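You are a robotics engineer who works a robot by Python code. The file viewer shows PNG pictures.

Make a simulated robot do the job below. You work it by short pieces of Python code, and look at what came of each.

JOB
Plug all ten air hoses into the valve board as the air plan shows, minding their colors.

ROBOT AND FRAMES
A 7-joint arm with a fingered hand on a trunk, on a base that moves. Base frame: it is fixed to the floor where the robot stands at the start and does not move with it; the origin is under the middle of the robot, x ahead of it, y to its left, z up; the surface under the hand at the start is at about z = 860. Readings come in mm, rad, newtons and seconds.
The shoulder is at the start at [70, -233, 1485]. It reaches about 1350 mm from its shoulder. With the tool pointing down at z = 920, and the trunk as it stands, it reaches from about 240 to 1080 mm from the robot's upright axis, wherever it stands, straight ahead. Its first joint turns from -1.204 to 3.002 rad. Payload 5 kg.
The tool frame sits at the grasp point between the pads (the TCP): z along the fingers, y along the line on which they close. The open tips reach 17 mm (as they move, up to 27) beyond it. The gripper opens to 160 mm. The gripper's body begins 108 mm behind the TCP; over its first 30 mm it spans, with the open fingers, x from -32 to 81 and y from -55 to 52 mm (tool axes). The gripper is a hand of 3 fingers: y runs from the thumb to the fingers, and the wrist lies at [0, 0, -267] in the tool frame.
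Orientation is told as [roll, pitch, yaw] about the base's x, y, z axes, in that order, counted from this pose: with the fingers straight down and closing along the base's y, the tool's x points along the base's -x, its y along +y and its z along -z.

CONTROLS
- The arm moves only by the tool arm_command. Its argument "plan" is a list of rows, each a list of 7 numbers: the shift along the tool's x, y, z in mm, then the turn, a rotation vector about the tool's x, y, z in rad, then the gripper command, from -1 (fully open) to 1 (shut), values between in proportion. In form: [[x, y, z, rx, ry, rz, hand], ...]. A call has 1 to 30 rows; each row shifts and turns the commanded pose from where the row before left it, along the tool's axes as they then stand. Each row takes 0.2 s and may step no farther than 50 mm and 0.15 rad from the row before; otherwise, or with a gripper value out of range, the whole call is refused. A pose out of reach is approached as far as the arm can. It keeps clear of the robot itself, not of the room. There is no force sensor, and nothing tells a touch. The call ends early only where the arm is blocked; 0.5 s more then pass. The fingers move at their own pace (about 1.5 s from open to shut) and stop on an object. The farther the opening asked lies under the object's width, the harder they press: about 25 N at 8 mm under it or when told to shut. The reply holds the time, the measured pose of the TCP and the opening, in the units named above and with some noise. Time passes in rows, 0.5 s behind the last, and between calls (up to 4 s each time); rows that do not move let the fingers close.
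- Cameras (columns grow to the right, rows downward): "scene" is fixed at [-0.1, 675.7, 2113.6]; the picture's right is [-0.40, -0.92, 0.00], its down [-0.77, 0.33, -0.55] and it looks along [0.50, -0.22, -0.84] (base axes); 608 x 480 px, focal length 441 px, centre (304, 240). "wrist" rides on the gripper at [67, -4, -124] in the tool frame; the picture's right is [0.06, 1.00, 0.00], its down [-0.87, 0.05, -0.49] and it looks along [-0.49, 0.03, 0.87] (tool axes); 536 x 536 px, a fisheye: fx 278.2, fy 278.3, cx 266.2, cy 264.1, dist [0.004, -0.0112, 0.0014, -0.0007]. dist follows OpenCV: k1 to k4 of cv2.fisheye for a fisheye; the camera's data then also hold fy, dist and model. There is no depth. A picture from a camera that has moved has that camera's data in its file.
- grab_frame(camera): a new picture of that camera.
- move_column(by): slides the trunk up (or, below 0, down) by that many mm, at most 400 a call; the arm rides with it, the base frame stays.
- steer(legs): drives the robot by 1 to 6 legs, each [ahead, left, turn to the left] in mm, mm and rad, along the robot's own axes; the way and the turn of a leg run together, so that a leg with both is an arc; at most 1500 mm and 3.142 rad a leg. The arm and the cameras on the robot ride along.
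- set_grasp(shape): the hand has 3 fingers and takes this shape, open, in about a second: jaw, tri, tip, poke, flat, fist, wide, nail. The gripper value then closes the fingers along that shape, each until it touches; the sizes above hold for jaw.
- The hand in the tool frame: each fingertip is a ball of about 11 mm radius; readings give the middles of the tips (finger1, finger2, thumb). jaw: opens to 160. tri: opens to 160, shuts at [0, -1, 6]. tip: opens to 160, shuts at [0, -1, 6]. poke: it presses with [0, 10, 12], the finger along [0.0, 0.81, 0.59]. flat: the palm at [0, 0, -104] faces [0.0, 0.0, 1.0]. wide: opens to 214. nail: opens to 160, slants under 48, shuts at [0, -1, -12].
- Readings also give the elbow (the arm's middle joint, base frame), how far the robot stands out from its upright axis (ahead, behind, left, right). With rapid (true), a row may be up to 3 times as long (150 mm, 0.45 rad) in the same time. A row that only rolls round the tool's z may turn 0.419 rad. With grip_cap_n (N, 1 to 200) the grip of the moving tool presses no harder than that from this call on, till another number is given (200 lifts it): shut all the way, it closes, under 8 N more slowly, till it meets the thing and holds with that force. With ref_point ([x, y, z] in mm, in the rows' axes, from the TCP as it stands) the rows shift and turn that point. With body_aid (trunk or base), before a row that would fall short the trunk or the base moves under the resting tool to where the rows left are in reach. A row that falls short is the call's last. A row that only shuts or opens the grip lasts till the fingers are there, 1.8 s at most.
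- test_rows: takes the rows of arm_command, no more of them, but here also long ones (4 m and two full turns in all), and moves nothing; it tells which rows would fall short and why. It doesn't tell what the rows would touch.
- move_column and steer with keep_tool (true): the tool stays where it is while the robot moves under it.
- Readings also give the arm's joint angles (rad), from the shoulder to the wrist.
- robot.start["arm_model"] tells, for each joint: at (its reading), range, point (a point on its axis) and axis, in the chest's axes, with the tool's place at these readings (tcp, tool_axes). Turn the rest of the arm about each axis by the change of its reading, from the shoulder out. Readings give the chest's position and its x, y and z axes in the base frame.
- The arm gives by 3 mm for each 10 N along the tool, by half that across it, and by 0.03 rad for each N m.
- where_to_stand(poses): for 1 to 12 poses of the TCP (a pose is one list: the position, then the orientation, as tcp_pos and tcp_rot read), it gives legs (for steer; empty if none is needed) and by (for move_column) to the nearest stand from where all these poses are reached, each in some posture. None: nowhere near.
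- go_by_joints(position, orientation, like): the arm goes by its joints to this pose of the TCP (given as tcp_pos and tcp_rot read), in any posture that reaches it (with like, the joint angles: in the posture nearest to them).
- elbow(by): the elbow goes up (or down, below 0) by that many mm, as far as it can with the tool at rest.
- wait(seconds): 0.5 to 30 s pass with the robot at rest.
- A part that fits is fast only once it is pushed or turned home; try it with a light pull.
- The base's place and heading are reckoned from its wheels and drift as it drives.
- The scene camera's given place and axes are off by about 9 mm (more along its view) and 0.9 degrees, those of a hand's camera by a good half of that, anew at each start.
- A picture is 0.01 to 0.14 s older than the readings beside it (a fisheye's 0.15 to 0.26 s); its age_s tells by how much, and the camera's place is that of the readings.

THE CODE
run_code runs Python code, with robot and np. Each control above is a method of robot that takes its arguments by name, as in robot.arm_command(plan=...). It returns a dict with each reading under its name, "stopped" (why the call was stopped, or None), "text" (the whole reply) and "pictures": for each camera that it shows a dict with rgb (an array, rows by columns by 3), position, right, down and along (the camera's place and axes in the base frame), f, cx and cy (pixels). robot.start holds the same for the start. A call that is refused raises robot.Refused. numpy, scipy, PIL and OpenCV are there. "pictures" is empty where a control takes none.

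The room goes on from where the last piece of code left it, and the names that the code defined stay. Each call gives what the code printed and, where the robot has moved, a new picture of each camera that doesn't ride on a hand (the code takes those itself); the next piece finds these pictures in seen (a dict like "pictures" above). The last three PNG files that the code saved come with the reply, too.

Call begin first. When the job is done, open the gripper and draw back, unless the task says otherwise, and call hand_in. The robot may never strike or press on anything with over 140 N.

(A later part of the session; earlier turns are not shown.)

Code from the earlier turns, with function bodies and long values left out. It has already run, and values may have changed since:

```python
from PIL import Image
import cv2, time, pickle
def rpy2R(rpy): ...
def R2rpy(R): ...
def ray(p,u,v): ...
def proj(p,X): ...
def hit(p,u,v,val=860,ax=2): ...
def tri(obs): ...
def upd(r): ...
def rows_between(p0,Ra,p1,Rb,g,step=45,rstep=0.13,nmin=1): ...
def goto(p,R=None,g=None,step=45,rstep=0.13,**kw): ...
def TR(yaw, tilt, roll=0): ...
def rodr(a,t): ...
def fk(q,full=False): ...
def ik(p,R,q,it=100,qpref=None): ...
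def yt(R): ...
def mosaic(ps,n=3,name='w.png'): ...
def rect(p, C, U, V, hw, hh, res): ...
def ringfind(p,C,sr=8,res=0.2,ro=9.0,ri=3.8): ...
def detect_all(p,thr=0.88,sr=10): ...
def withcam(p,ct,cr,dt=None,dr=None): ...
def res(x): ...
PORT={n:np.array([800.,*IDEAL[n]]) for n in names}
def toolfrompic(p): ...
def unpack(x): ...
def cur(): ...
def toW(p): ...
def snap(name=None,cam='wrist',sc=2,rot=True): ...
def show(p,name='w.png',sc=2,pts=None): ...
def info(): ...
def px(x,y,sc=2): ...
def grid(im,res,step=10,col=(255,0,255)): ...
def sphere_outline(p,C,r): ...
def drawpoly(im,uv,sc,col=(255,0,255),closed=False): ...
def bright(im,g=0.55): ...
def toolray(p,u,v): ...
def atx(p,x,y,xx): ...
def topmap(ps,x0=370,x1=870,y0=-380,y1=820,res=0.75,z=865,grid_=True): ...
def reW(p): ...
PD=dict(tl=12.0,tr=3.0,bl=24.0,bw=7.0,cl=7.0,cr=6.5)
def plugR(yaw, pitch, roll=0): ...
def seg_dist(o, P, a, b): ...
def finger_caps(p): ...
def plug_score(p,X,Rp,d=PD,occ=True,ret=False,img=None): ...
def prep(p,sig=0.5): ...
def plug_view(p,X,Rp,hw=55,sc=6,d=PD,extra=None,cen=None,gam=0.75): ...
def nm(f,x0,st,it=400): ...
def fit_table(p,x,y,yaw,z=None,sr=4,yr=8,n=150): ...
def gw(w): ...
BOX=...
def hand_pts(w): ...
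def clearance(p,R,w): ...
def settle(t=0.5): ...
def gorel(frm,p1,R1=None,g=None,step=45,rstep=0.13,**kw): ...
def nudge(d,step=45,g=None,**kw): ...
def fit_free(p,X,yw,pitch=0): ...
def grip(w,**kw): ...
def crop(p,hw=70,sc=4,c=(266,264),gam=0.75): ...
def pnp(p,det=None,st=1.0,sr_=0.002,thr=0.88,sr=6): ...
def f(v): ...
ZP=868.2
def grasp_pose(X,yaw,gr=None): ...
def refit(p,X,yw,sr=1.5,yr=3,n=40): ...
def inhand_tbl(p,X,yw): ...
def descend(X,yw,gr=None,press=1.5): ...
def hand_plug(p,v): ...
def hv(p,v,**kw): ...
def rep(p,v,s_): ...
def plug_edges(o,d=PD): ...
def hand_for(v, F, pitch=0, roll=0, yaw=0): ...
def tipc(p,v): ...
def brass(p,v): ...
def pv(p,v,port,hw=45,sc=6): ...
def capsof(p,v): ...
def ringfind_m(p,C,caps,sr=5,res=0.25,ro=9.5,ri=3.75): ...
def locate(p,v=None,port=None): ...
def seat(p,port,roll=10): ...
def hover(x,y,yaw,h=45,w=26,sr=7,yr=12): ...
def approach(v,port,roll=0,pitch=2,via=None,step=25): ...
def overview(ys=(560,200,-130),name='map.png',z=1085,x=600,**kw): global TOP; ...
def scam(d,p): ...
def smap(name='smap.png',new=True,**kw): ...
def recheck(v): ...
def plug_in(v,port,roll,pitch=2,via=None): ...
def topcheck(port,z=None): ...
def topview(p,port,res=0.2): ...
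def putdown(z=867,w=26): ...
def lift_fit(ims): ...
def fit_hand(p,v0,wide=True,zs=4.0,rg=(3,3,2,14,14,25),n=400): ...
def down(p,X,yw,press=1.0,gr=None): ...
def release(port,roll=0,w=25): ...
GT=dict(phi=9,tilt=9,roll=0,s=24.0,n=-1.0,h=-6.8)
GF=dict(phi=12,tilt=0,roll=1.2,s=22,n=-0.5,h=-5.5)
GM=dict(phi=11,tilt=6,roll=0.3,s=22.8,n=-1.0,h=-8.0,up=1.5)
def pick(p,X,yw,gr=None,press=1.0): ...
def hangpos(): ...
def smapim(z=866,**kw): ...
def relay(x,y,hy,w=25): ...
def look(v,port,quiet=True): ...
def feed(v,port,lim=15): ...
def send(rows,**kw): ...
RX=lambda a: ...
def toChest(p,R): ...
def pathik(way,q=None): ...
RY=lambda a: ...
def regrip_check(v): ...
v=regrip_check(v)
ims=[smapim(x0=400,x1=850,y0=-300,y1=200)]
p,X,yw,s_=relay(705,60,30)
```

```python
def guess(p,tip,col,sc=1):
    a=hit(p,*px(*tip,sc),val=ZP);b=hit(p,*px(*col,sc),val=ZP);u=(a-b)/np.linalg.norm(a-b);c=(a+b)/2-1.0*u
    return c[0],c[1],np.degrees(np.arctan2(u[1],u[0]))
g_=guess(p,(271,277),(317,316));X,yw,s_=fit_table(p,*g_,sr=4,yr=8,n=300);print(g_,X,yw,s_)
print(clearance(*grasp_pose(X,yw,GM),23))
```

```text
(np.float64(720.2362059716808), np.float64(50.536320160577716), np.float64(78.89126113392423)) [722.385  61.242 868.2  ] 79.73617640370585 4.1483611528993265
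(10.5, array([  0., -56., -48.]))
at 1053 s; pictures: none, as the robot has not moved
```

```python
def hand_pts(w):
    h=w/2+11;k=(w-14)/2;out=[]
    for x,sg in((15,1),(-15,1),(0,-1)):
        ch=[(h,-12,11),(42+0.9*k,-23,11),(63+0.6*k,-57,14 if x==0 else 13),(42,-110,15)]
        for a,b in zip(ch[:-1],ch[1:]):
            for t in np.linspace(0,1,5):
                c=np.array(a)*(1-t)+np.array(b)*t;out.append([x,sg*c[0],c[1],c[2]])
    for y in(-20,0,20):
        for z in(-130,-160):out.append([-3,y,z,30])
    out+= [[65,-4,-128,22],[45,-4,-150,25],[0,0,-210,45],[0,0,-267,55],[0,0,-320,60]]
    return np.array(out,float)
print(clearance(*grasp_pose(X,yw,GM),23),clearance(np.array([760,42,861]),TR(0,3),0))
goto([755,42,905],TR(0,3),g=gw(8));goto([761,42,861.5],step=8);nudge([-32,0,0],step=5);nudge([4,0,0]);nudge([0,0,45],step=12,g=gw(24))
goto([690,35,915],TR(85,5));settle();p=snap('w1.png',sc=1)
```

```text
(1.8, array([  0., -66., -57.])) (6.0, array([   0.,    0., -210.]))
at 1063 s; pictures: scene, w1.png
```

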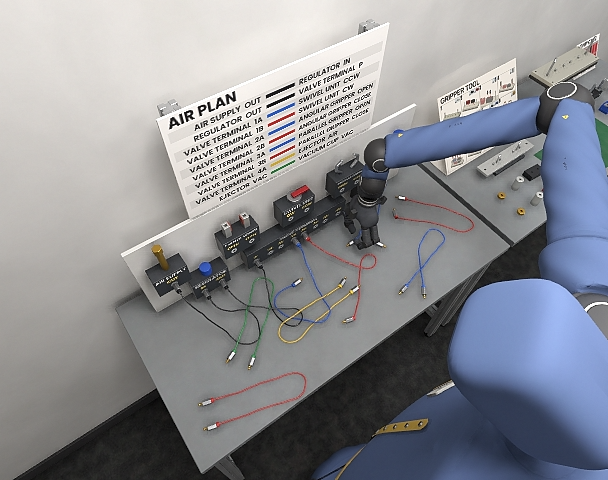

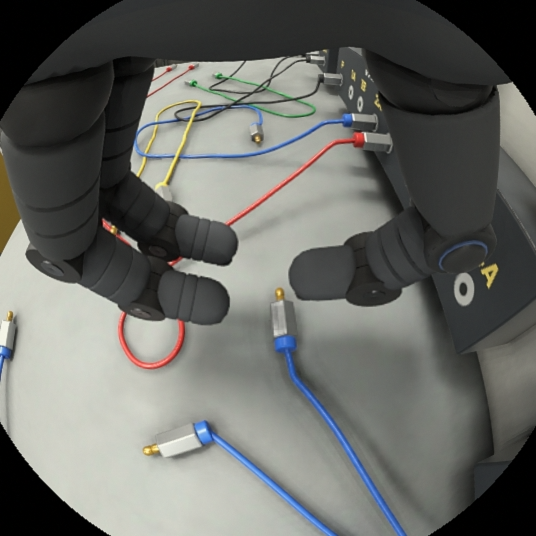

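```python
import datetime, inspect
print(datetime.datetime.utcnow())
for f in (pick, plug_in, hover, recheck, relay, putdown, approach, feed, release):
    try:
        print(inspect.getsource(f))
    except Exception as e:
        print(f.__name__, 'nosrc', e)
info()
p=snap('a.png',1.5)
g_=guess(p,(280,292),(286,343)); X,yw,s_=fit_table(p,*g_,sr=4,yr=8,n=300); print(X,yw,s_)
```

```text
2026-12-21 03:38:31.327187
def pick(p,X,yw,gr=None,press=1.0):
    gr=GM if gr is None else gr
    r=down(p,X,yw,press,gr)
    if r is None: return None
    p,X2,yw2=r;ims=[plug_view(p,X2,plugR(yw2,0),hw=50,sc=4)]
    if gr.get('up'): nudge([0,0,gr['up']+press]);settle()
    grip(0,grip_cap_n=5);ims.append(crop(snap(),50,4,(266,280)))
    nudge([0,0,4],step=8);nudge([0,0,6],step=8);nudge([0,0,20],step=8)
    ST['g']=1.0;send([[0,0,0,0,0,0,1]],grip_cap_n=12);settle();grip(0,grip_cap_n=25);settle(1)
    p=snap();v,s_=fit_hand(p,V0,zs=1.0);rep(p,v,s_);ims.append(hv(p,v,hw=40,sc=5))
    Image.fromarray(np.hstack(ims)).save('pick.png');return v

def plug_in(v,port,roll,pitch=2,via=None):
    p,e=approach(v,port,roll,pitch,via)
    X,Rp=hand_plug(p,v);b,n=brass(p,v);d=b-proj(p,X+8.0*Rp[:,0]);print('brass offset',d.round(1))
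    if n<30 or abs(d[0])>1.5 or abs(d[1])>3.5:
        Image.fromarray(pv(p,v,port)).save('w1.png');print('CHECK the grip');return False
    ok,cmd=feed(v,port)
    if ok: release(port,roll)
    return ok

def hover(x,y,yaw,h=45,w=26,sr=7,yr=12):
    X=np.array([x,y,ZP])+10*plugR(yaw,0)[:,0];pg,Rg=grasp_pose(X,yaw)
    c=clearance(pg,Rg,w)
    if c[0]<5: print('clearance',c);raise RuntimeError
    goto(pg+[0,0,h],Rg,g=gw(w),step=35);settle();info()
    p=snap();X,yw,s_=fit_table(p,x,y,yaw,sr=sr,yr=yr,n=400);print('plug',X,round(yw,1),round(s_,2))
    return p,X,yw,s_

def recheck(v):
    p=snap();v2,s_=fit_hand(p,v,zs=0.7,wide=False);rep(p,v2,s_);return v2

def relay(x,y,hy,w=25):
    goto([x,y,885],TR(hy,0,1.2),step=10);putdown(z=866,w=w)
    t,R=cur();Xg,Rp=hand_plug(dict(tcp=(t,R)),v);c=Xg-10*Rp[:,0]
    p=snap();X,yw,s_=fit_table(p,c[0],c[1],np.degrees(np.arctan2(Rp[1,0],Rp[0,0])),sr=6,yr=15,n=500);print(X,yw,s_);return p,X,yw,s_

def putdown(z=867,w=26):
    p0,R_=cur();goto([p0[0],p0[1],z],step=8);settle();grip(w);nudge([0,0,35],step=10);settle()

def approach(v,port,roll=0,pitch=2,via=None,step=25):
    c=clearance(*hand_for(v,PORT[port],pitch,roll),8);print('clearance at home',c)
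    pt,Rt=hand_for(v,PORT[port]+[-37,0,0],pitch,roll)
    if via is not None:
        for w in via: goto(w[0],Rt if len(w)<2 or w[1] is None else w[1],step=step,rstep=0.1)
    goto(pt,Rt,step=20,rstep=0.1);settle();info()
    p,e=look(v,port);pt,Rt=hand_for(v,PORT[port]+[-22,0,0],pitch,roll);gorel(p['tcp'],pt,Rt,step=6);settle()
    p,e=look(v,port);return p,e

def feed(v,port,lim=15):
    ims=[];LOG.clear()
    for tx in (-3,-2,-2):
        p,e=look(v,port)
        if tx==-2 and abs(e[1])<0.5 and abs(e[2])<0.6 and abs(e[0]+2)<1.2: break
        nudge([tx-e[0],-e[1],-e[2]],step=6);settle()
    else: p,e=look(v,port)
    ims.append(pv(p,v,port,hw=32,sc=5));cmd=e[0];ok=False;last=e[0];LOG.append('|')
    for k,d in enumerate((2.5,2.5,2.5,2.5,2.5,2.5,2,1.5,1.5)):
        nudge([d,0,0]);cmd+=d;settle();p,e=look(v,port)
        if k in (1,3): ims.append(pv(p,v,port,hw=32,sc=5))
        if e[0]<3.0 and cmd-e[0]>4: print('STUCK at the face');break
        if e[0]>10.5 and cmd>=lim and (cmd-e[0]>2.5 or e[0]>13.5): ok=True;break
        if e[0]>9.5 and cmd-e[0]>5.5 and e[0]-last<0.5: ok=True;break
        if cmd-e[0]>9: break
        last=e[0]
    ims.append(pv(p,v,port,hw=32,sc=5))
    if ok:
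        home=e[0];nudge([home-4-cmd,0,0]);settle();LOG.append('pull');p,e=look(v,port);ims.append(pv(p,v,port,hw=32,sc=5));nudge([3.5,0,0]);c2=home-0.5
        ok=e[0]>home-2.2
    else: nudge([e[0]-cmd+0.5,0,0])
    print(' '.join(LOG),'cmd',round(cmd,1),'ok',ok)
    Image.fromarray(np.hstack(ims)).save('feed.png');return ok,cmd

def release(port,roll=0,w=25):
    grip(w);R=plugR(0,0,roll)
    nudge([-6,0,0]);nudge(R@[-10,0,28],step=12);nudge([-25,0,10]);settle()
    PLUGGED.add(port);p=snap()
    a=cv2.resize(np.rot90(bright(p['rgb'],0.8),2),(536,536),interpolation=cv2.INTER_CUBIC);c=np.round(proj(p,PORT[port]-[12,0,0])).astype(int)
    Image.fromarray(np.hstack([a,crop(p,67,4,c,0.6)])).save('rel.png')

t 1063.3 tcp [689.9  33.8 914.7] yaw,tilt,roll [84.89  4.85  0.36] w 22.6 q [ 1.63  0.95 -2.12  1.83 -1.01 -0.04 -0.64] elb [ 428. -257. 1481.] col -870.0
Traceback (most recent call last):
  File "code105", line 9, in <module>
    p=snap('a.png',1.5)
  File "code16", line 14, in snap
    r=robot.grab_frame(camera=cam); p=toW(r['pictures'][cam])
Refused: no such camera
at 1063 s; pictures: none, as the robot has not moved
```

```python
p=snap()
g_=guess(p,(280,292),(286,343)); X,yw,s_=fit_table(p,*g_,sr=4,yr=8,n=300); print(X,yw,s_)
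show(p,'a.png',1.5)
Image.fromarray(plug_view(p,X,plugR(yw,0),hw=50,sc=5)).save('b.png')
smap('c.png')
```

```text
[703.567  48.106 868.2  ] 93.33145440856683 4.466558267917638
at 1063 s; pictures: a.png, b.png, c.png
```

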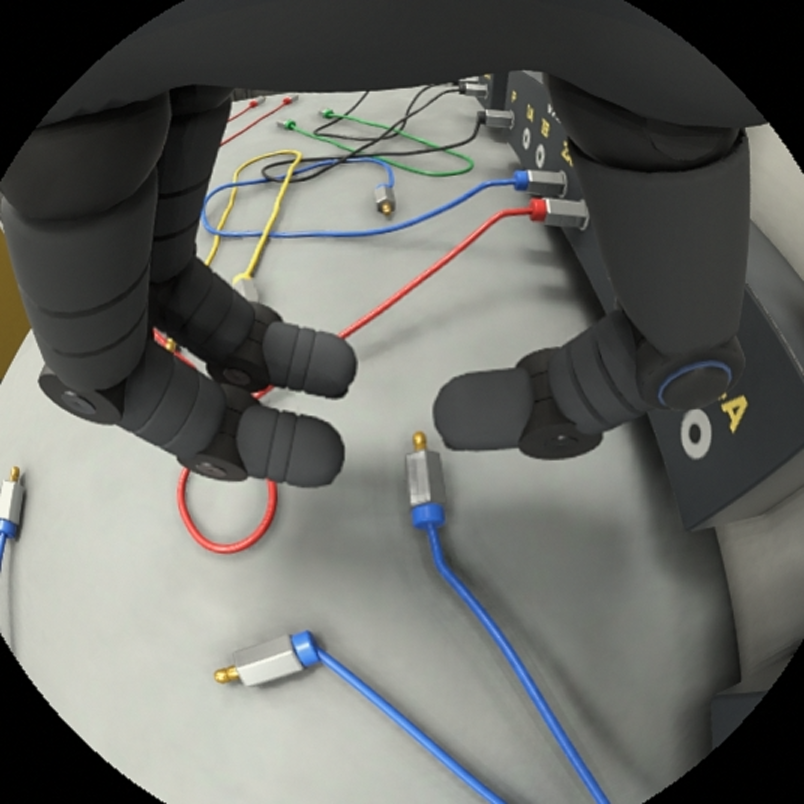

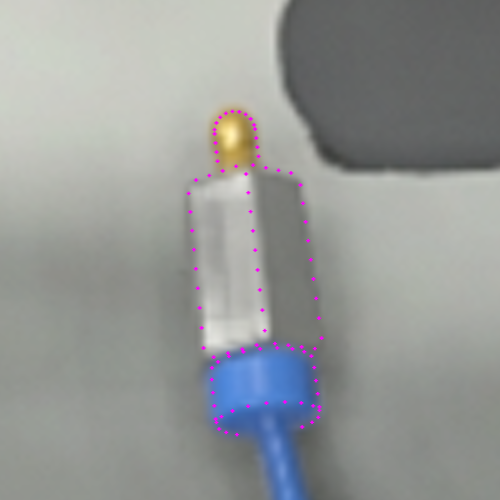

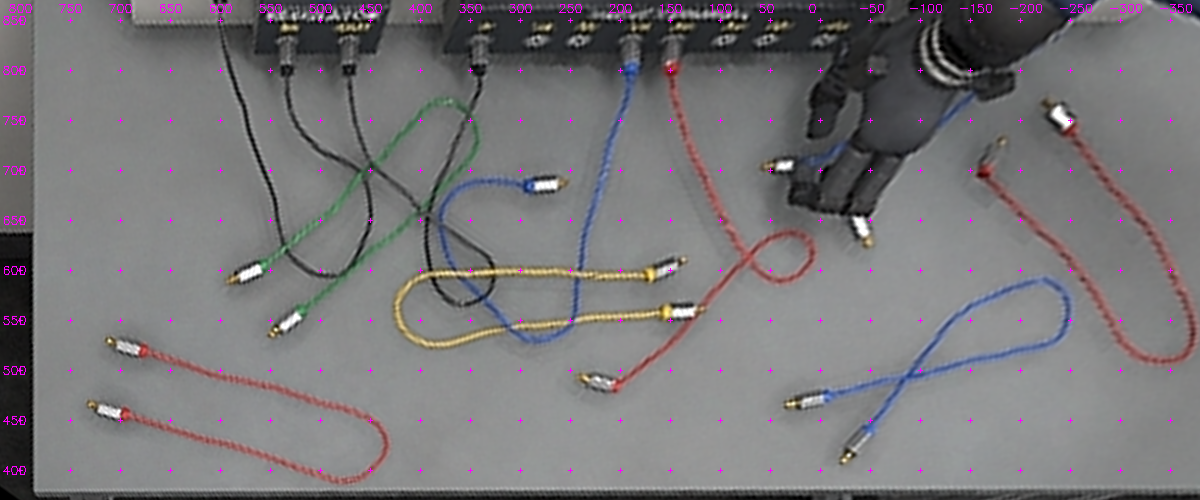

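```python
print(clearance(*grasp_pose(X,yw,GM),25))
v=pick(p,X,yw)
```

```text
(15.2, array([  0., -66., -57.]))
plug [704.715  47.42  868.2  ] 93.2 4.12
 down: s,n 24.7 -1.7 h -8.6 phi 11.1 z 860.1 860.5 3.95
 down: s,n 22.6 -1.6 h -8.4 phi 11.1 z 860.6 860.5 3.97
grip 0 3.4 [[15.1, 7.7, -12.1], [-15.6, 12.4, -12.1], [-0.1, -17.3, -13.2]]
grip 0 0.3 [[14.9, 5.4, -10.2], [-15.2, 12.0, -10.7], [0.3, -17.2, -12.0]]
in hand [-9.2 -1.5 -4.3 -3.9 -5.7  5.6] score 4.08 front [-24.   -2.5  -2.8] s of tips [39.9 10.5 24.1]
at 1077 s; pictures: scene, pick.png
```

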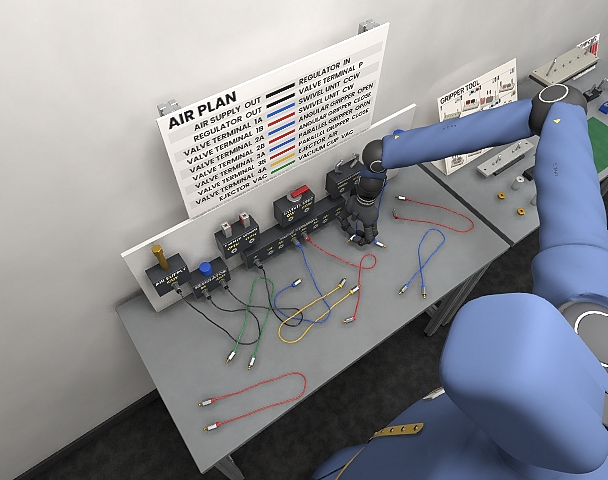

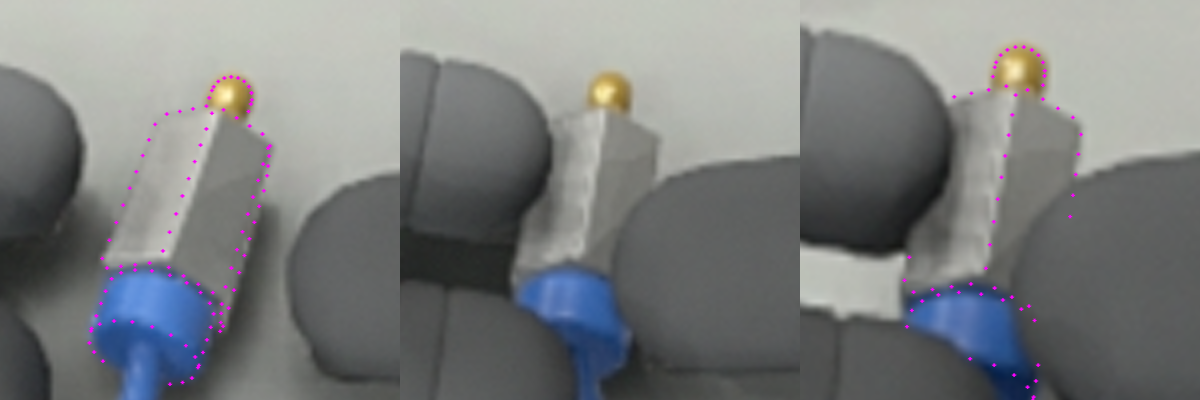

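```python
goto([695,70,930],TR(45,6,4),step=20,rstep=0.1)
goto([700,110,935],TR(5,7,8),step=20,rstep=0.1);settle();info()
v=recheck(v)
p=snap('a.png',1.5)
print(clearance(*hand_for(v,PORT['3A'],2,8),8))
smap('c.png',y0=-380,y1=400)
```

```text
t 1082.8 tcp [699.7 110.7 935.6] yaw,tilt,roll [4.83 7.27 7.76] w 0.3 q [ 1.53  0.96 -1.93  1.92 -1.02 -0.17  0.84] elb [ 426. -255. 1450.] col -867.0
in hand [-8.8 -1.4 -4.2 -3.9 -4.4 -0.7] score 3.66 front [-23.7  -2.4  -3. ] s of tips [39.2 10.5 24. ]
Traceback (most recent call last):
  File "code109", line 4, in <module>
    p=snap('a.png',1.5)
  File "code16", line 14, in snap
    r=robot.grab_frame(camera=cam); p=toW(r['pictures'][cam])
Refused: no such camera
at 1083 s; pictures: scene
```

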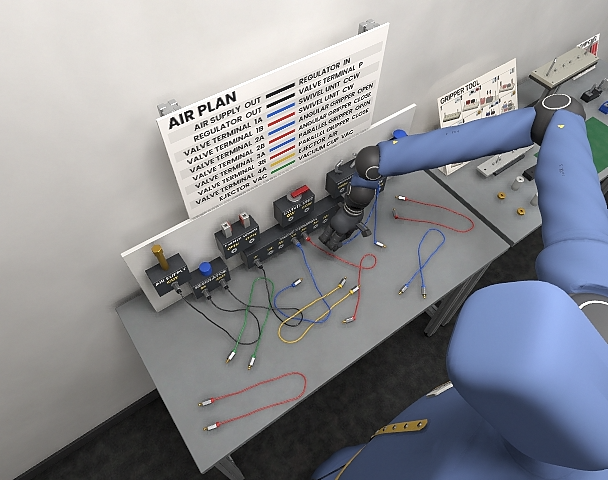

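```python
p=snap('a.png',sc=1.2)
ok=plug_in(v,'3A',8,2);print(ok)
```

```text
clearance at home (-0.1, array([-15.,  15., -12.]))
t 1084.3 tcp [741.4 121.3 913.7] yaw,tilt,roll [4.41 7.1  7.82] w 0.3 q [ 1.48  0.88 -1.92  1.8  -0.99 -0.15  0.81] elb [ 450. -227. 1440.] col -875.0
brass offset [-0.5  1.4]
(-11.2 0.4 0.8) (-3.3 -0.9 -0.5) (-1.5 1.0 0.5) (-1.8 -0.4 -0.4) | (0.4 -0.4 -0.7) (2.3 -0.6 0.0) (4.9 -0.4 -0.3) (5.6 -0.6 -0.2) (6.2 -0.7 0.2) (6.8 -0.6 0.5) (10.4 -1.0 0.7) (10.6 -1.0 0.9) pull (9.9 -0.7 1.4) cmd 16.7 ok True
grip 25 24.8 [[13.9, 23.4, -12.0], [-14.9, 23.0, -11.4], [0.3, -24.5, -13.2]]
True
at 1103 s; pictures: scene, a.png, feed.png, rel.png
```

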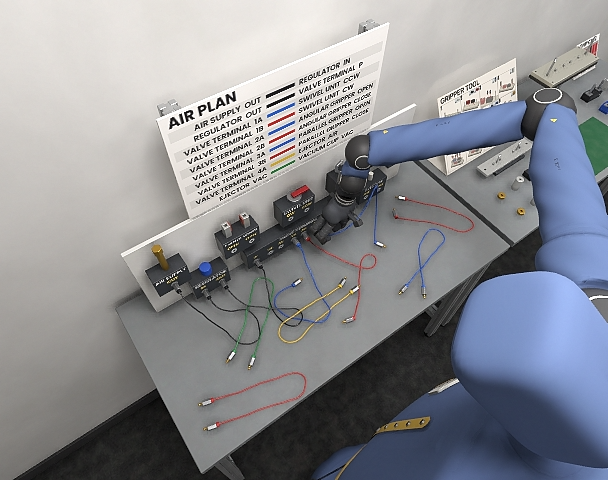

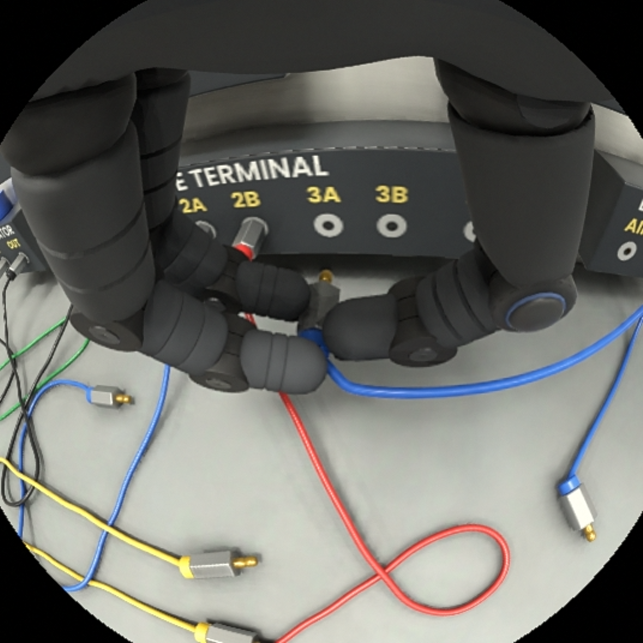

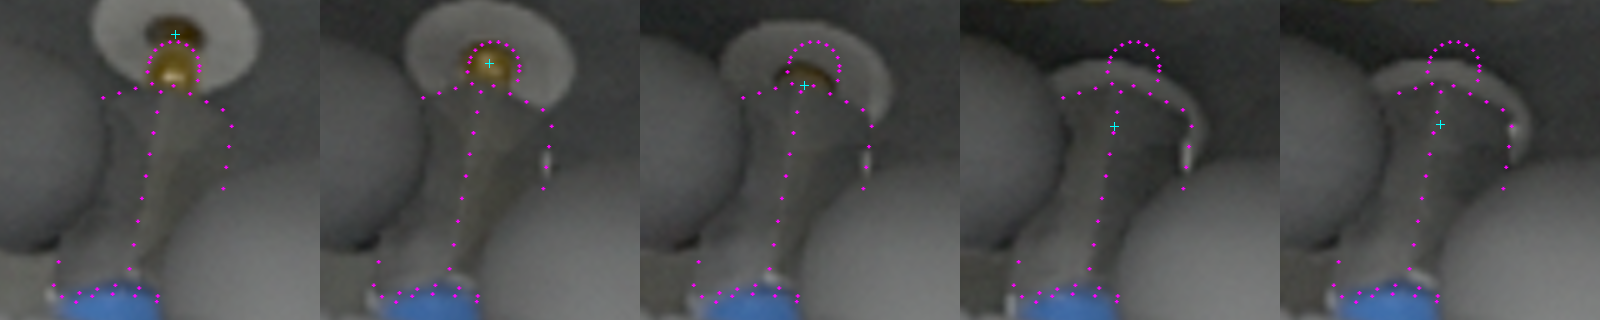

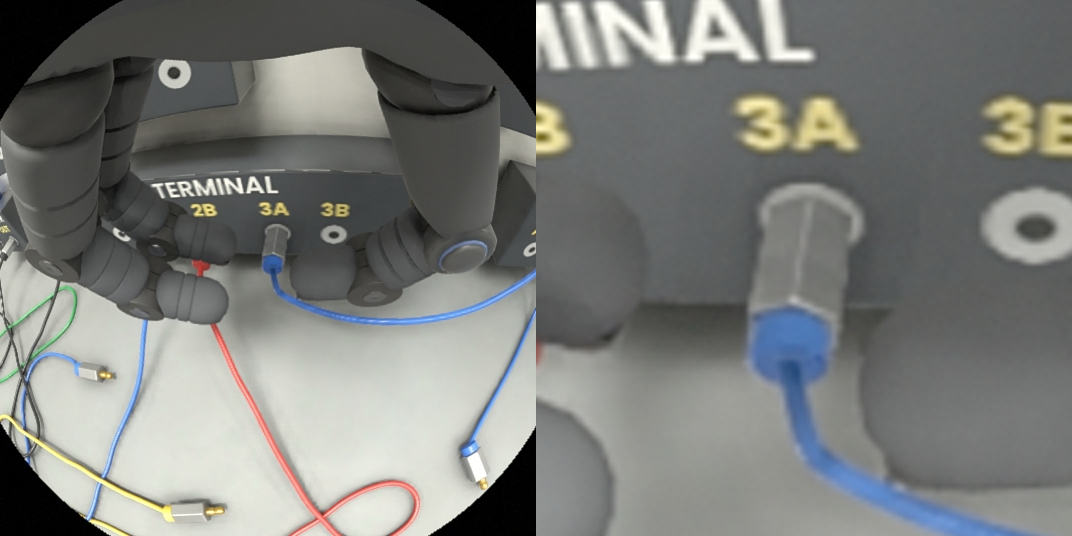

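```python
goto([680,100,1000],TR(0,0),step=30)
overview((100,-200),y0=-380,y1=450)
smap('c.png',y0=-380,y1=450)
```

```text
at 1110 s; pictures: scene, map.png, c.png
```

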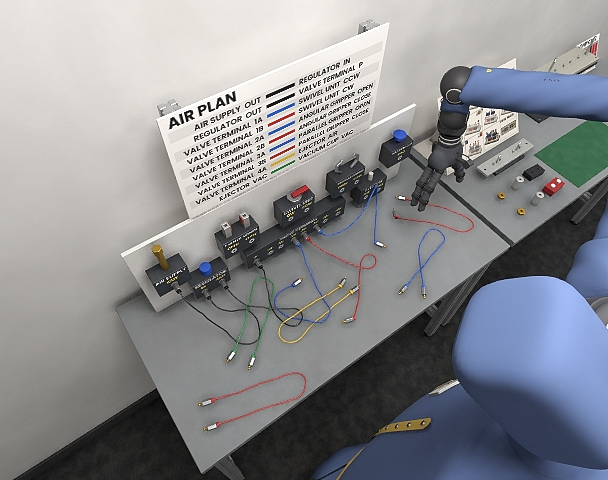

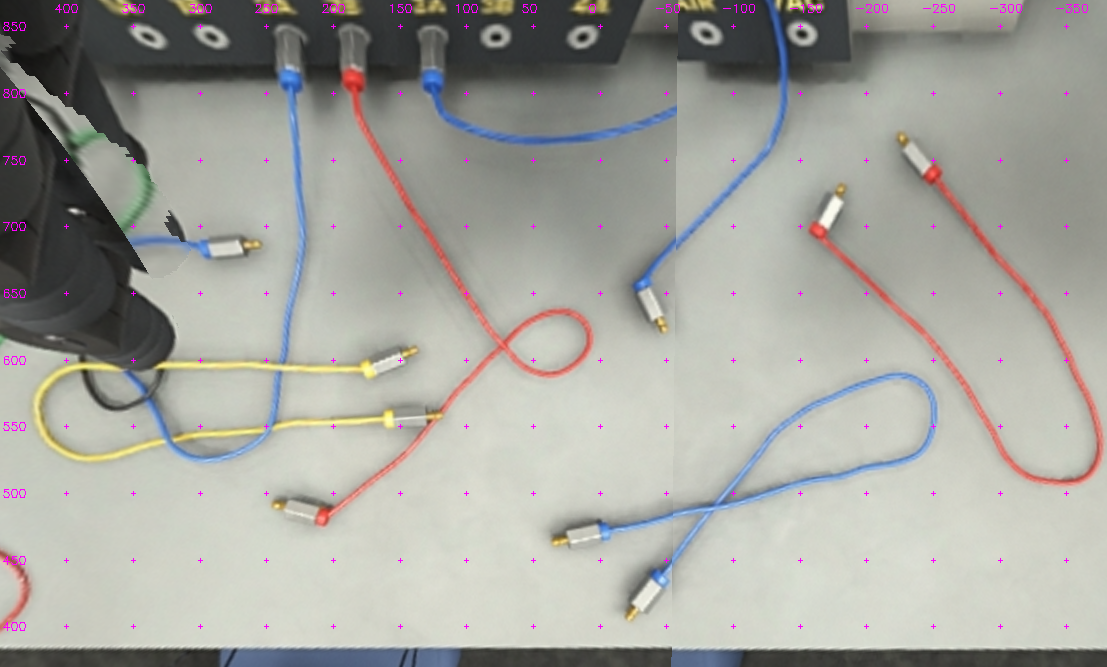

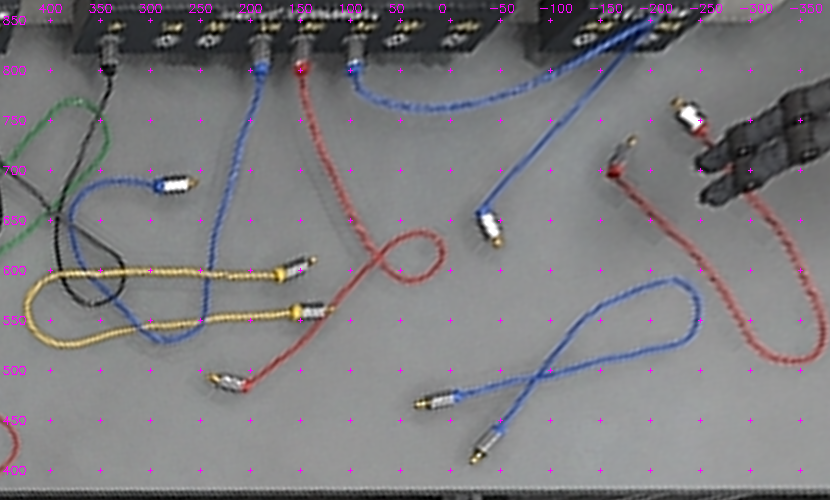

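```python
am=robot.start['arm_model'];print([ (j['range']) for j in am['joints']] if 'joints' in am else am)
info()
goto([640,-20,1000],TR(90,0),g=gw(26),step=35);info()
goto([650,-30,960],TR(180,0),step=35);settle();info()
p=snap('a.png',sc=1.5)
```

```text
{'at': [2.22215, -0.16162, -1.5242, 1.69157, -1.40866, 0.62448, 1.92108], 'range': [[-1.15192, 2.96706], [-0.40143, 2.56563], [-2.56563, 2.56563], [0.03491, 2.51327], [-1.46608, 1.46608], [-2.00713, 2.00713], [-3.00197, 3.00197]], 'point': [[64.3, -145.0, 0.8], [64.3, -232.9, 0.8], [196.1, -205.8, 102.2], [497.9, -105.3, 336.2], [420.8, 312.2, 302.0], [473.1, 331.0, 225.9], [473.5, 331.0, 170.9]], 'axis': [[0.0, -1.0, 0.0002], [0.6093, -0.0002, -0.7929], [0.7826, 0.1611, 0.6013], [-0.6027, -0.0459, 0.7966], [0.7581, 0.2787, 0.5896], [-0.3431, 0.9393, -0.0028], [0.0067, -0.0006, -1.0]], 'slides': [False, False, False, False, False, False, False], 'tcp': [474.9, 330.9, -40.9], 'tool_axes': [[-1.0, 0.0, -0.0067], [0.0, 1.0, -0.0006], [0.0067, -0.0006, -1.0]]}
t 1109.6 tcp [ 598.7 -200.9 1080.4] yaw,tilt,roll [ 0.14 -9.87  0.14] w 159.7 q [ 2.03  1.24 -2.26  1.8  -1.44  0.17  0.51] elb [ 275. -340. 1557.] col -875.0
t 1112.6 tcp [ 641.   -19.  1003.3] yaw,tilt,roll [89.9  -0.08  0.02] w 27.2 q [ 1.82  1.06 -2.17  1.98 -1.18 -0.04 -0.68] elb [ 369. -292. 1536.] col -875.0
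t 1116.1 tcp [650.8 -29.8 960.3] yaw,tilt,roll [179.81   0.07  -0.32] w 27.2 q [ 1.73  1.06 -2.15  1.92 -1.13 -0.07 -2.31] elb [ 373. -290. 1509.] col -875.0
at 1116 s; pictures: scene, a.png
```

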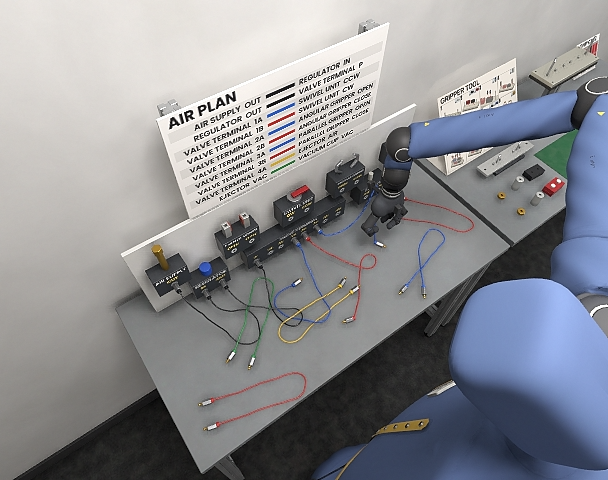

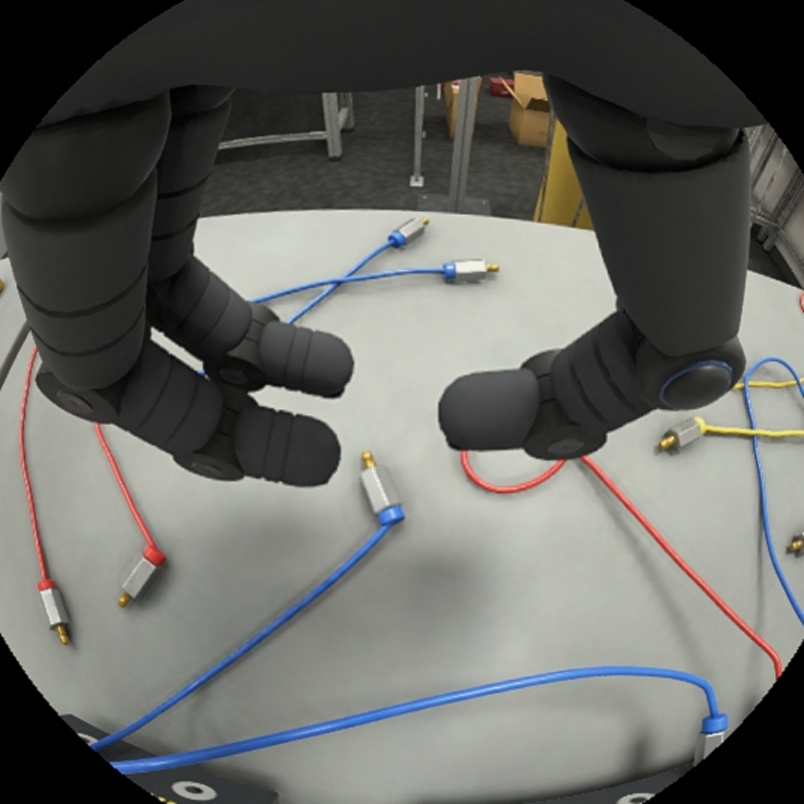

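```python
g_=guess(p,(365,453),(393,520),1.5);print(g_)
X,yw,s_=fit_table(p,*g_,sr=5,yr=10,n=300);print(X,yw,s_)
c=X-10*plugR(yw,0)[:,0]
p,X,yw,s_=hover(c[0],c[1],yw%360)
show(p,'a.png',1.2);Image.fromarray(plug_view(p,X,plugR(yw,0),hw=50,sc=5)).save('b.png')
```

```text
(np.float64(641.4334446918106), np.float64(-40.00985113900355), np.float64(-153.89305326620598))
[631.958 -44.455 868.2  ] -154.40100597799028 4.498299034614938
t 1118.3 tcp [651.2 -33.9 905.4] yaw,tilt,roll [-143.37    5.89   -0.69] w 27.2 q [ 1.7   0.95 -2.24  1.82 -1.1  -0.03 -2.94] elb [ 424. -257. 1501.] col -865.0
plug [633.7  -43.75 868.2 ] 205.9 4.43
at 1118 s; pictures: scene, a.png, b.png
```

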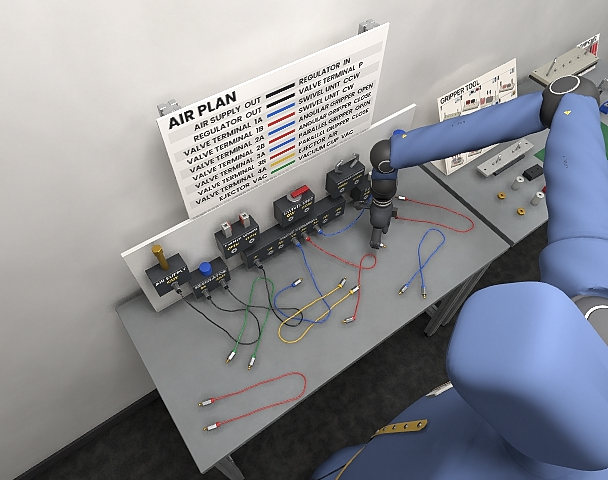

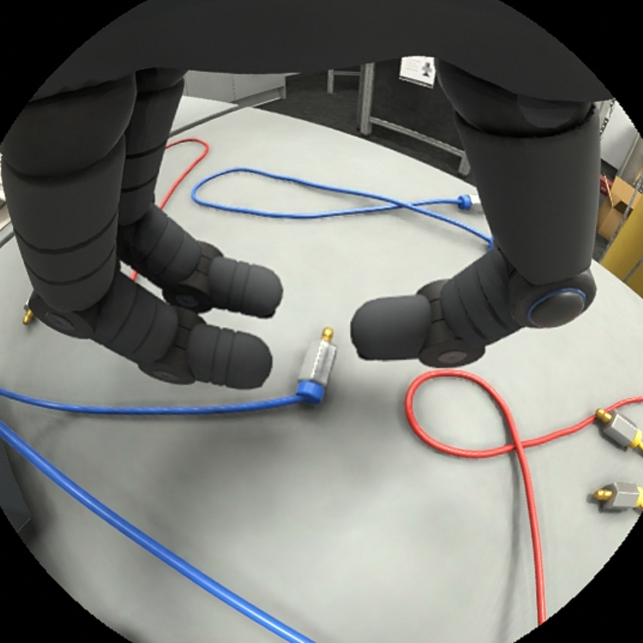

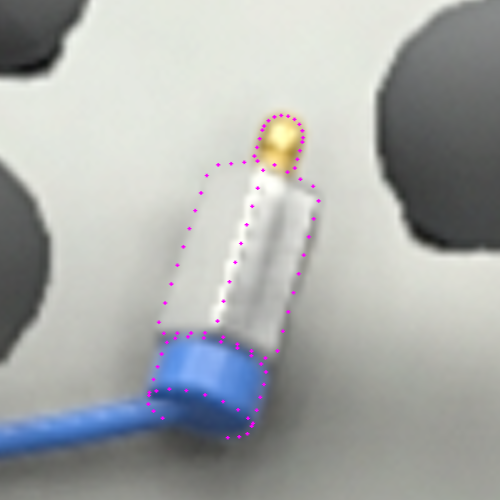

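```python
v=pick(p,X,yw)
p=snap('a.png',sc=1.2)
```

```text
plug [632.356 -42.586 868.2  ] 205.5 4.11
 down: s,n 20.8 0.2 h -6.8 phi 9.9 z 860.5 861.1 3.61
 down: s,n 18.9 -0.4 h -2.2 phi 8.0 z 861.9 863.3 3.61
 down: s,n 25.2 0.0 h -10.8 phi 7.3 z 861.6 862.0 3.88
grip 0 0.8 [[14.5, 4.4, -13.7], [-14.9, 9.9, -11.7], [0.0, -18.0, -13.0]]
grip 0 0.0 [[15.2, -2.7, -15.9], [-14.3, 10.5, -10.2], [-0.6, -15.6, -12.8]]
in hand [ -9.8  -4.5  -4.4 -11.8   3.    5.4] score 3.96 front [-24.4  -7.5  -5.2] s of tips [39.2 12.6 21.2]
at 1135 s; pictures: scene, pick.png, a.png
```

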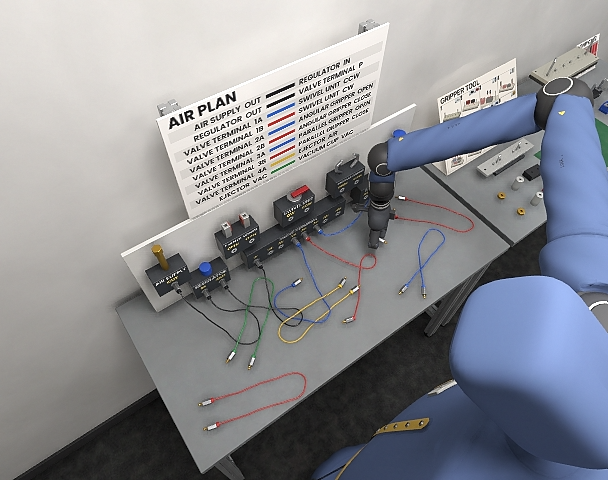

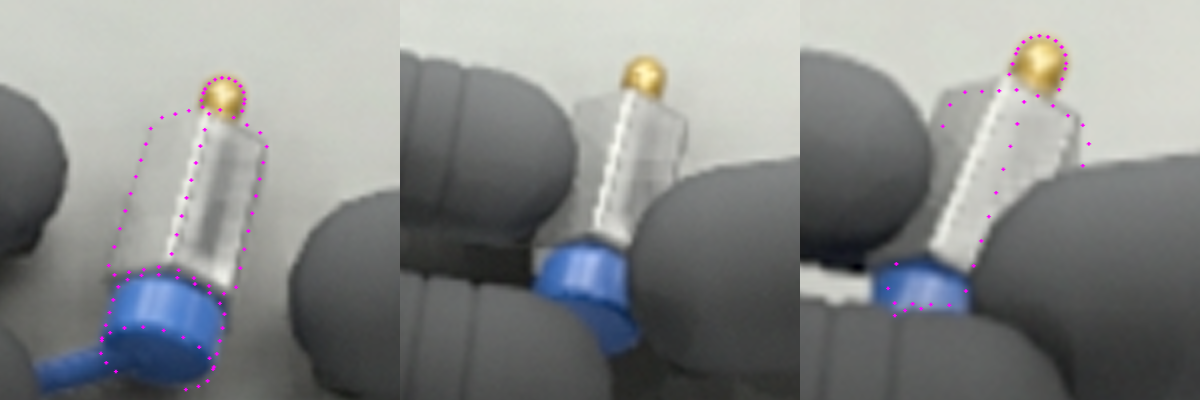

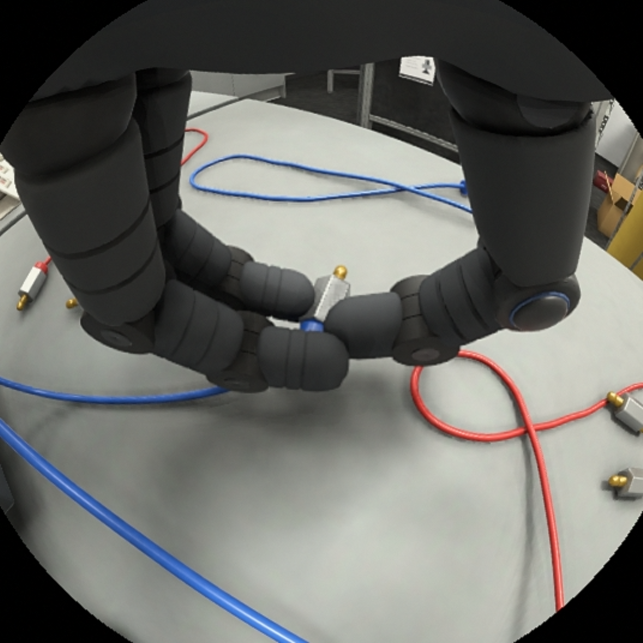

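```python
goto([600,-30,900],TR(185,3),step=15,rstep=0.1)
p,X,yw,s_=relay(560,-30,165)
show(p,'a.png',1.2);Image.fromarray(plug_view(p,X,plugR(yw,0),hw=50,sc=5)).save('b.png')
```

```text
grip 25 23.1 [[14.9, 23.6, -12.8], [-15.5, 23.9, -10.0], [0.4, -25.0, -13.0]]
[536.779 -16.572 868.2  ] 147.6907642232332 4.459708932244272
at 1143 s; pictures: scene, a.png, b.png
```

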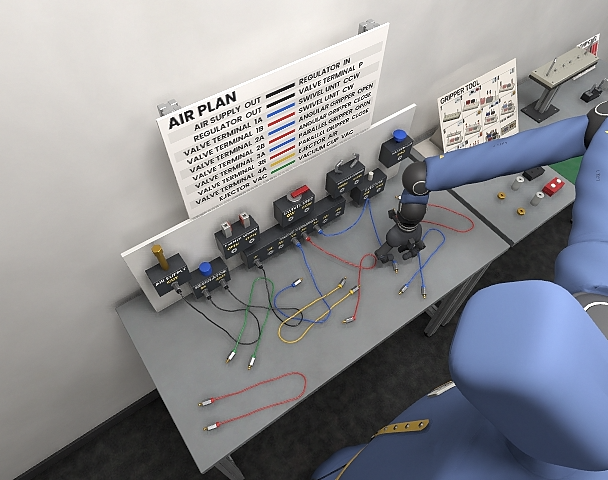

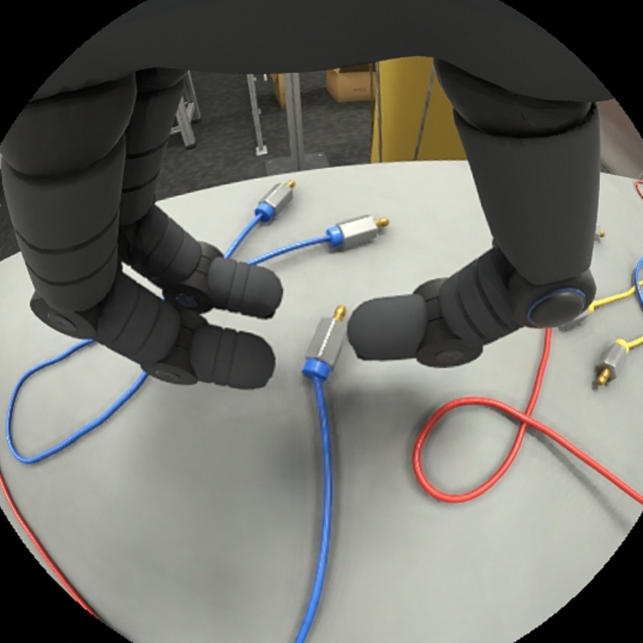

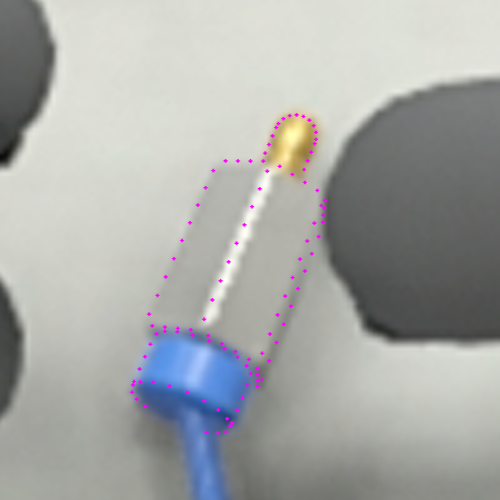

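```python
v=pick(p,X,yw)
p=snap('a.png',sc=1.0)
```

```text
plug [535.965 -16.507 868.2  ] 148.1 4.11
 down: s,n 22.4 -0.4 h -8.1 phi 11.0 z 859.8 860.3 3.94
grip 0 3.1 [[15.3, 9.5, -12.6], [-14.5, 12.1, -11.6], [0.9, -15.6, -13.3]]
grip 0 0.0 [[14.6, -0.2, -16.4], [-15.6, 11.7, -10.4], [-0.2, -14.0, -12.1]]
in hand [ -8.3  -0.1  -4.4 -19.6  -2.1  -0.1] score 4.26 front [-22.4  -5.1  -3.8] s of tips [36.9 12.3 18.2]
at 1155 s; pictures: scene, pick.png, a.png
```

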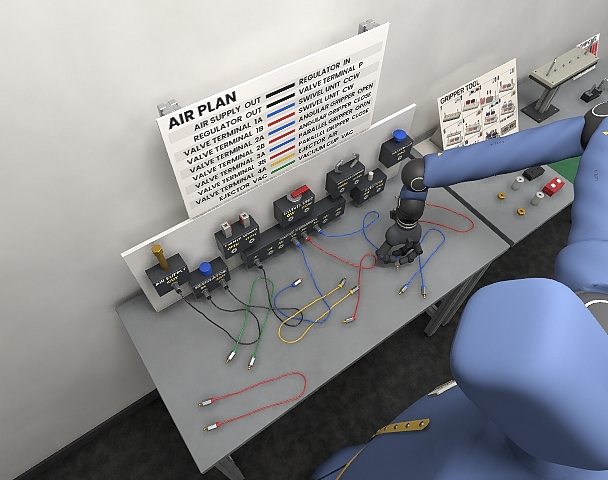

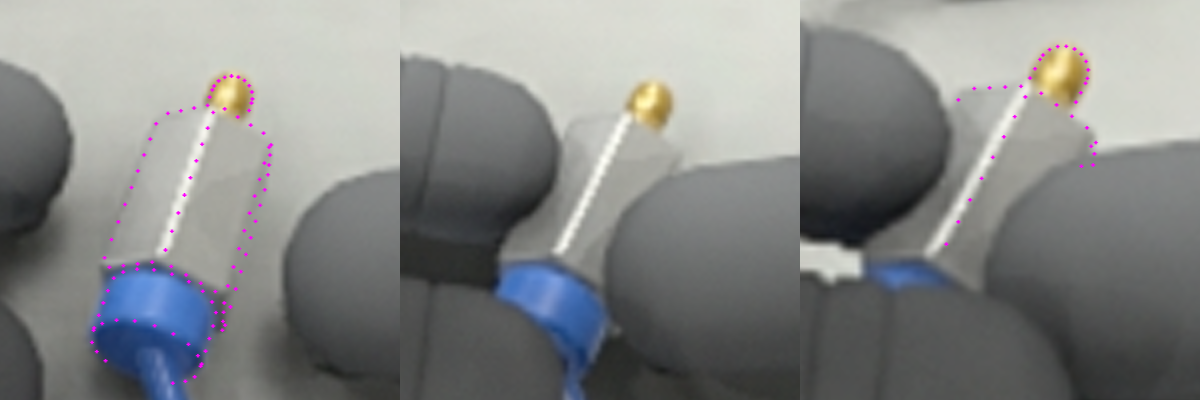

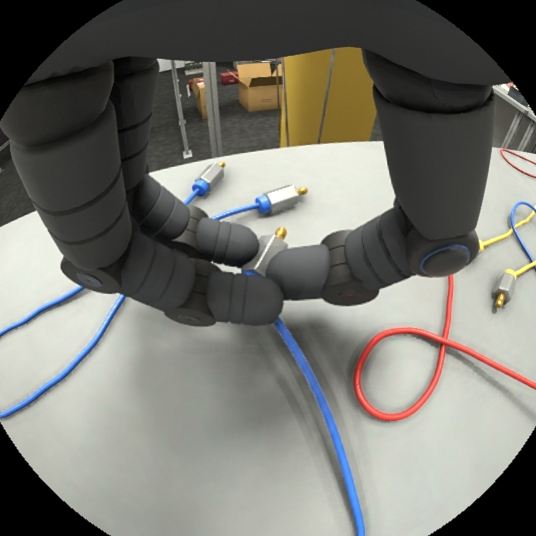

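```python
print(GM,GT,GF); print(PD); print(BOX)
for roll in (-8,0,8):
    for pitch in (2,0,-2):
        print(roll,pitch,clearance(*hand_for(v,PORT['PGopen'],pitch,roll),8))
```

```text
{'phi': 11, 'tilt': 6, 'roll': 0.3, 's': 22.8, 'n': -1.0, 'h': -8.0, 'up': 1.5} {'phi': 9, 'tilt': 9, 'roll': 0, 's': 24.0, 'n': -1.0, 'h': -6.8} {'phi': 12, 'tilt': 0, 'roll': 1.2, 's': 22, 'n': -0.5, 'h': -5.5}
{'tl': 12.0, 'tr': 2.7, 'bl': 23.9, 'bw': 7.1, 'cl': 6.8, 'cr': 6.25}
[(array([ 800,  560, 1016]), array([ 850,  660, 1092])), (array([ 800,  330, 1016]), array([ 850,  450, 1092])), (array([ 800,  130, 1016]), array([ 850,  250, 1092])), (array([ 800,  -70, 1016]), array([ 850,   50, 1092])), (array([ 800, -280, 1016]), array([ 850, -180, 1092])), (array([800, 450, 896]), array([850, 570, 973])), (array([800,  -5, 896]), array([850, 385, 973])), (array([ 800, -190,  896]), array([850, -70, 973])), (array([ 848, -310,  860]), array([ 900,  690, 1700])), (array([ 808, -280, 1092]), array([ 850,  660, 1160]))]
-8 2 (-5.7, array([  0., -56., -48.]))
-8 0 (-7.5, array([  0., -56., -48.]))
-8 -2 (-9.3, array([  0., -56., -48.]))
0 2 (-7.8, array([  0., -61., -57.]))
0 0 (-9.6, array([  0., -61., -57.]))
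0 -2 (-11.3, array([  0., -61., -57.]))
8 2 (-8.2, array([  0., -61., -57.]))
8 0 (-9.7, array([  0., -61., -57.]))
8 -2 (-11.3, array([  0., -61., -57.]))
at 1155 s; pictures: none, as the robot has not moved
```

```python
p,X,yw,s_=relay(560,-25,168)
v=pick(p,X,yw,GT)
p=snap('a.png',sc=1.0)
```

```text
grip 25 25.6 [[14.4, 23.0, -12.9], [-15.0, 22.8, -11.6], [0.7, -24.8, -12.6]]
[538.105 -13.781 868.2  ] 147.3588403915304 4.281497720071938
plug [539.931 -12.811 868.2  ] 147.6 4.3
 down: s,n 25.8 -2.6 h -7.2 phi 9.5 z 860.2 861.2 4.14
 down: s,n 24.0 -1.3 h -6.8 phi 9.6 z 860.2 861.6 4.11
grip 0 4.1 [[14.9, 9.4, -13.6], [-15.2, 13.1, -11.4], [0.1, -16.6, -12.6]]
grip 0 0.0 [[15.5, 2.2, -14.7], [-15.0, 13.2, -9.3], [0.2, -14.1, -12.1]]
in hand [-10.4   0.3  -4.1 -19.4  -6.9  -7.5] score 4.26 front [-24.4  -4.7  -2.3] s of tips [41.2 15.6 21.1]
at 1174 s; pictures: scene, pick.png, a.png
```

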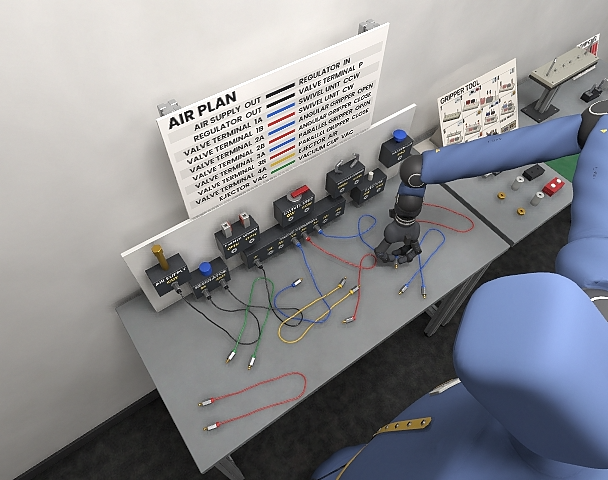

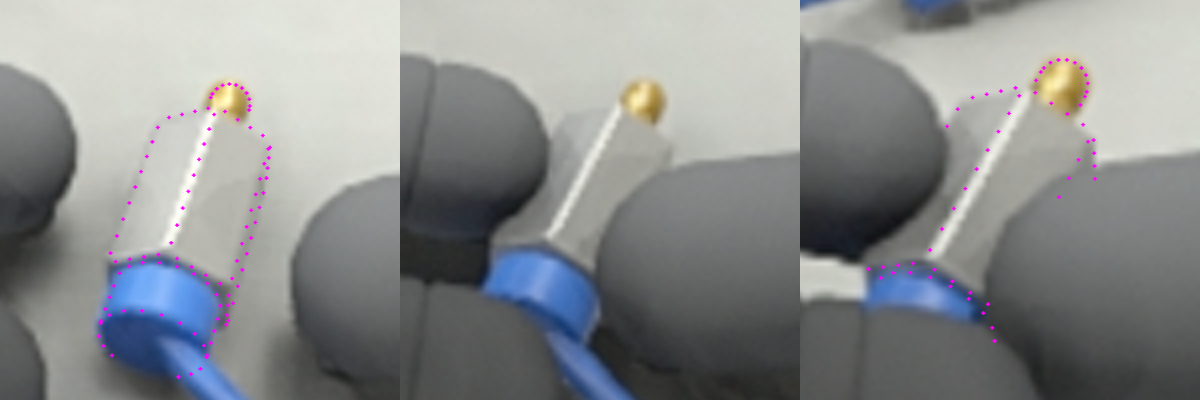

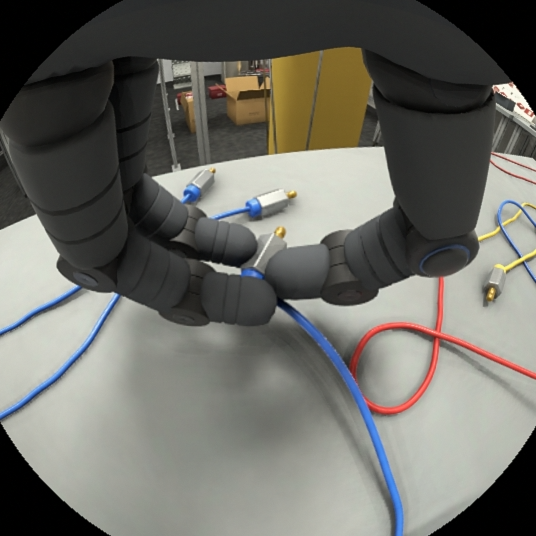

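```python
v=regrip_check(v)
for roll in (-12,-8,0,8):
    for pitch in (4,2,0):
        print(roll,pitch,clearance(*hand_for(v,PORT['PGopen'],pitch,roll),8))
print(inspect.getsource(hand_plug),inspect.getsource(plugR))
```

```text
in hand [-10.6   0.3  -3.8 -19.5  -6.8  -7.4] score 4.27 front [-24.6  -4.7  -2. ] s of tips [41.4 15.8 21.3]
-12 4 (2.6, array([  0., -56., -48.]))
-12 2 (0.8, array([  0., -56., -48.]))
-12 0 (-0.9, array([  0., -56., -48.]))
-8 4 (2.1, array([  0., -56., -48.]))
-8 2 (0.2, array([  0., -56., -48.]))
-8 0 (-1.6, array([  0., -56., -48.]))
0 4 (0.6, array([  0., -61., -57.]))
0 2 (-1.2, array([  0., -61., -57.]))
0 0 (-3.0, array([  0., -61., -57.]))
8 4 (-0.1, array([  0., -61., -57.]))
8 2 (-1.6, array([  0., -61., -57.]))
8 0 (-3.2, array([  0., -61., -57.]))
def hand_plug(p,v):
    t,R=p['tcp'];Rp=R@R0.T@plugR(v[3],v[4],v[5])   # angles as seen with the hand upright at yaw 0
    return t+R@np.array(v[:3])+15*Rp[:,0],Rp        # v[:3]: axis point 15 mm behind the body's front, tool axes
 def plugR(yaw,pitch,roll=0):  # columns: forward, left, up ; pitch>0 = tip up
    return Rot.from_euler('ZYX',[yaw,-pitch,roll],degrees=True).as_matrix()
at 1174 s; pictures: w2.png
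```

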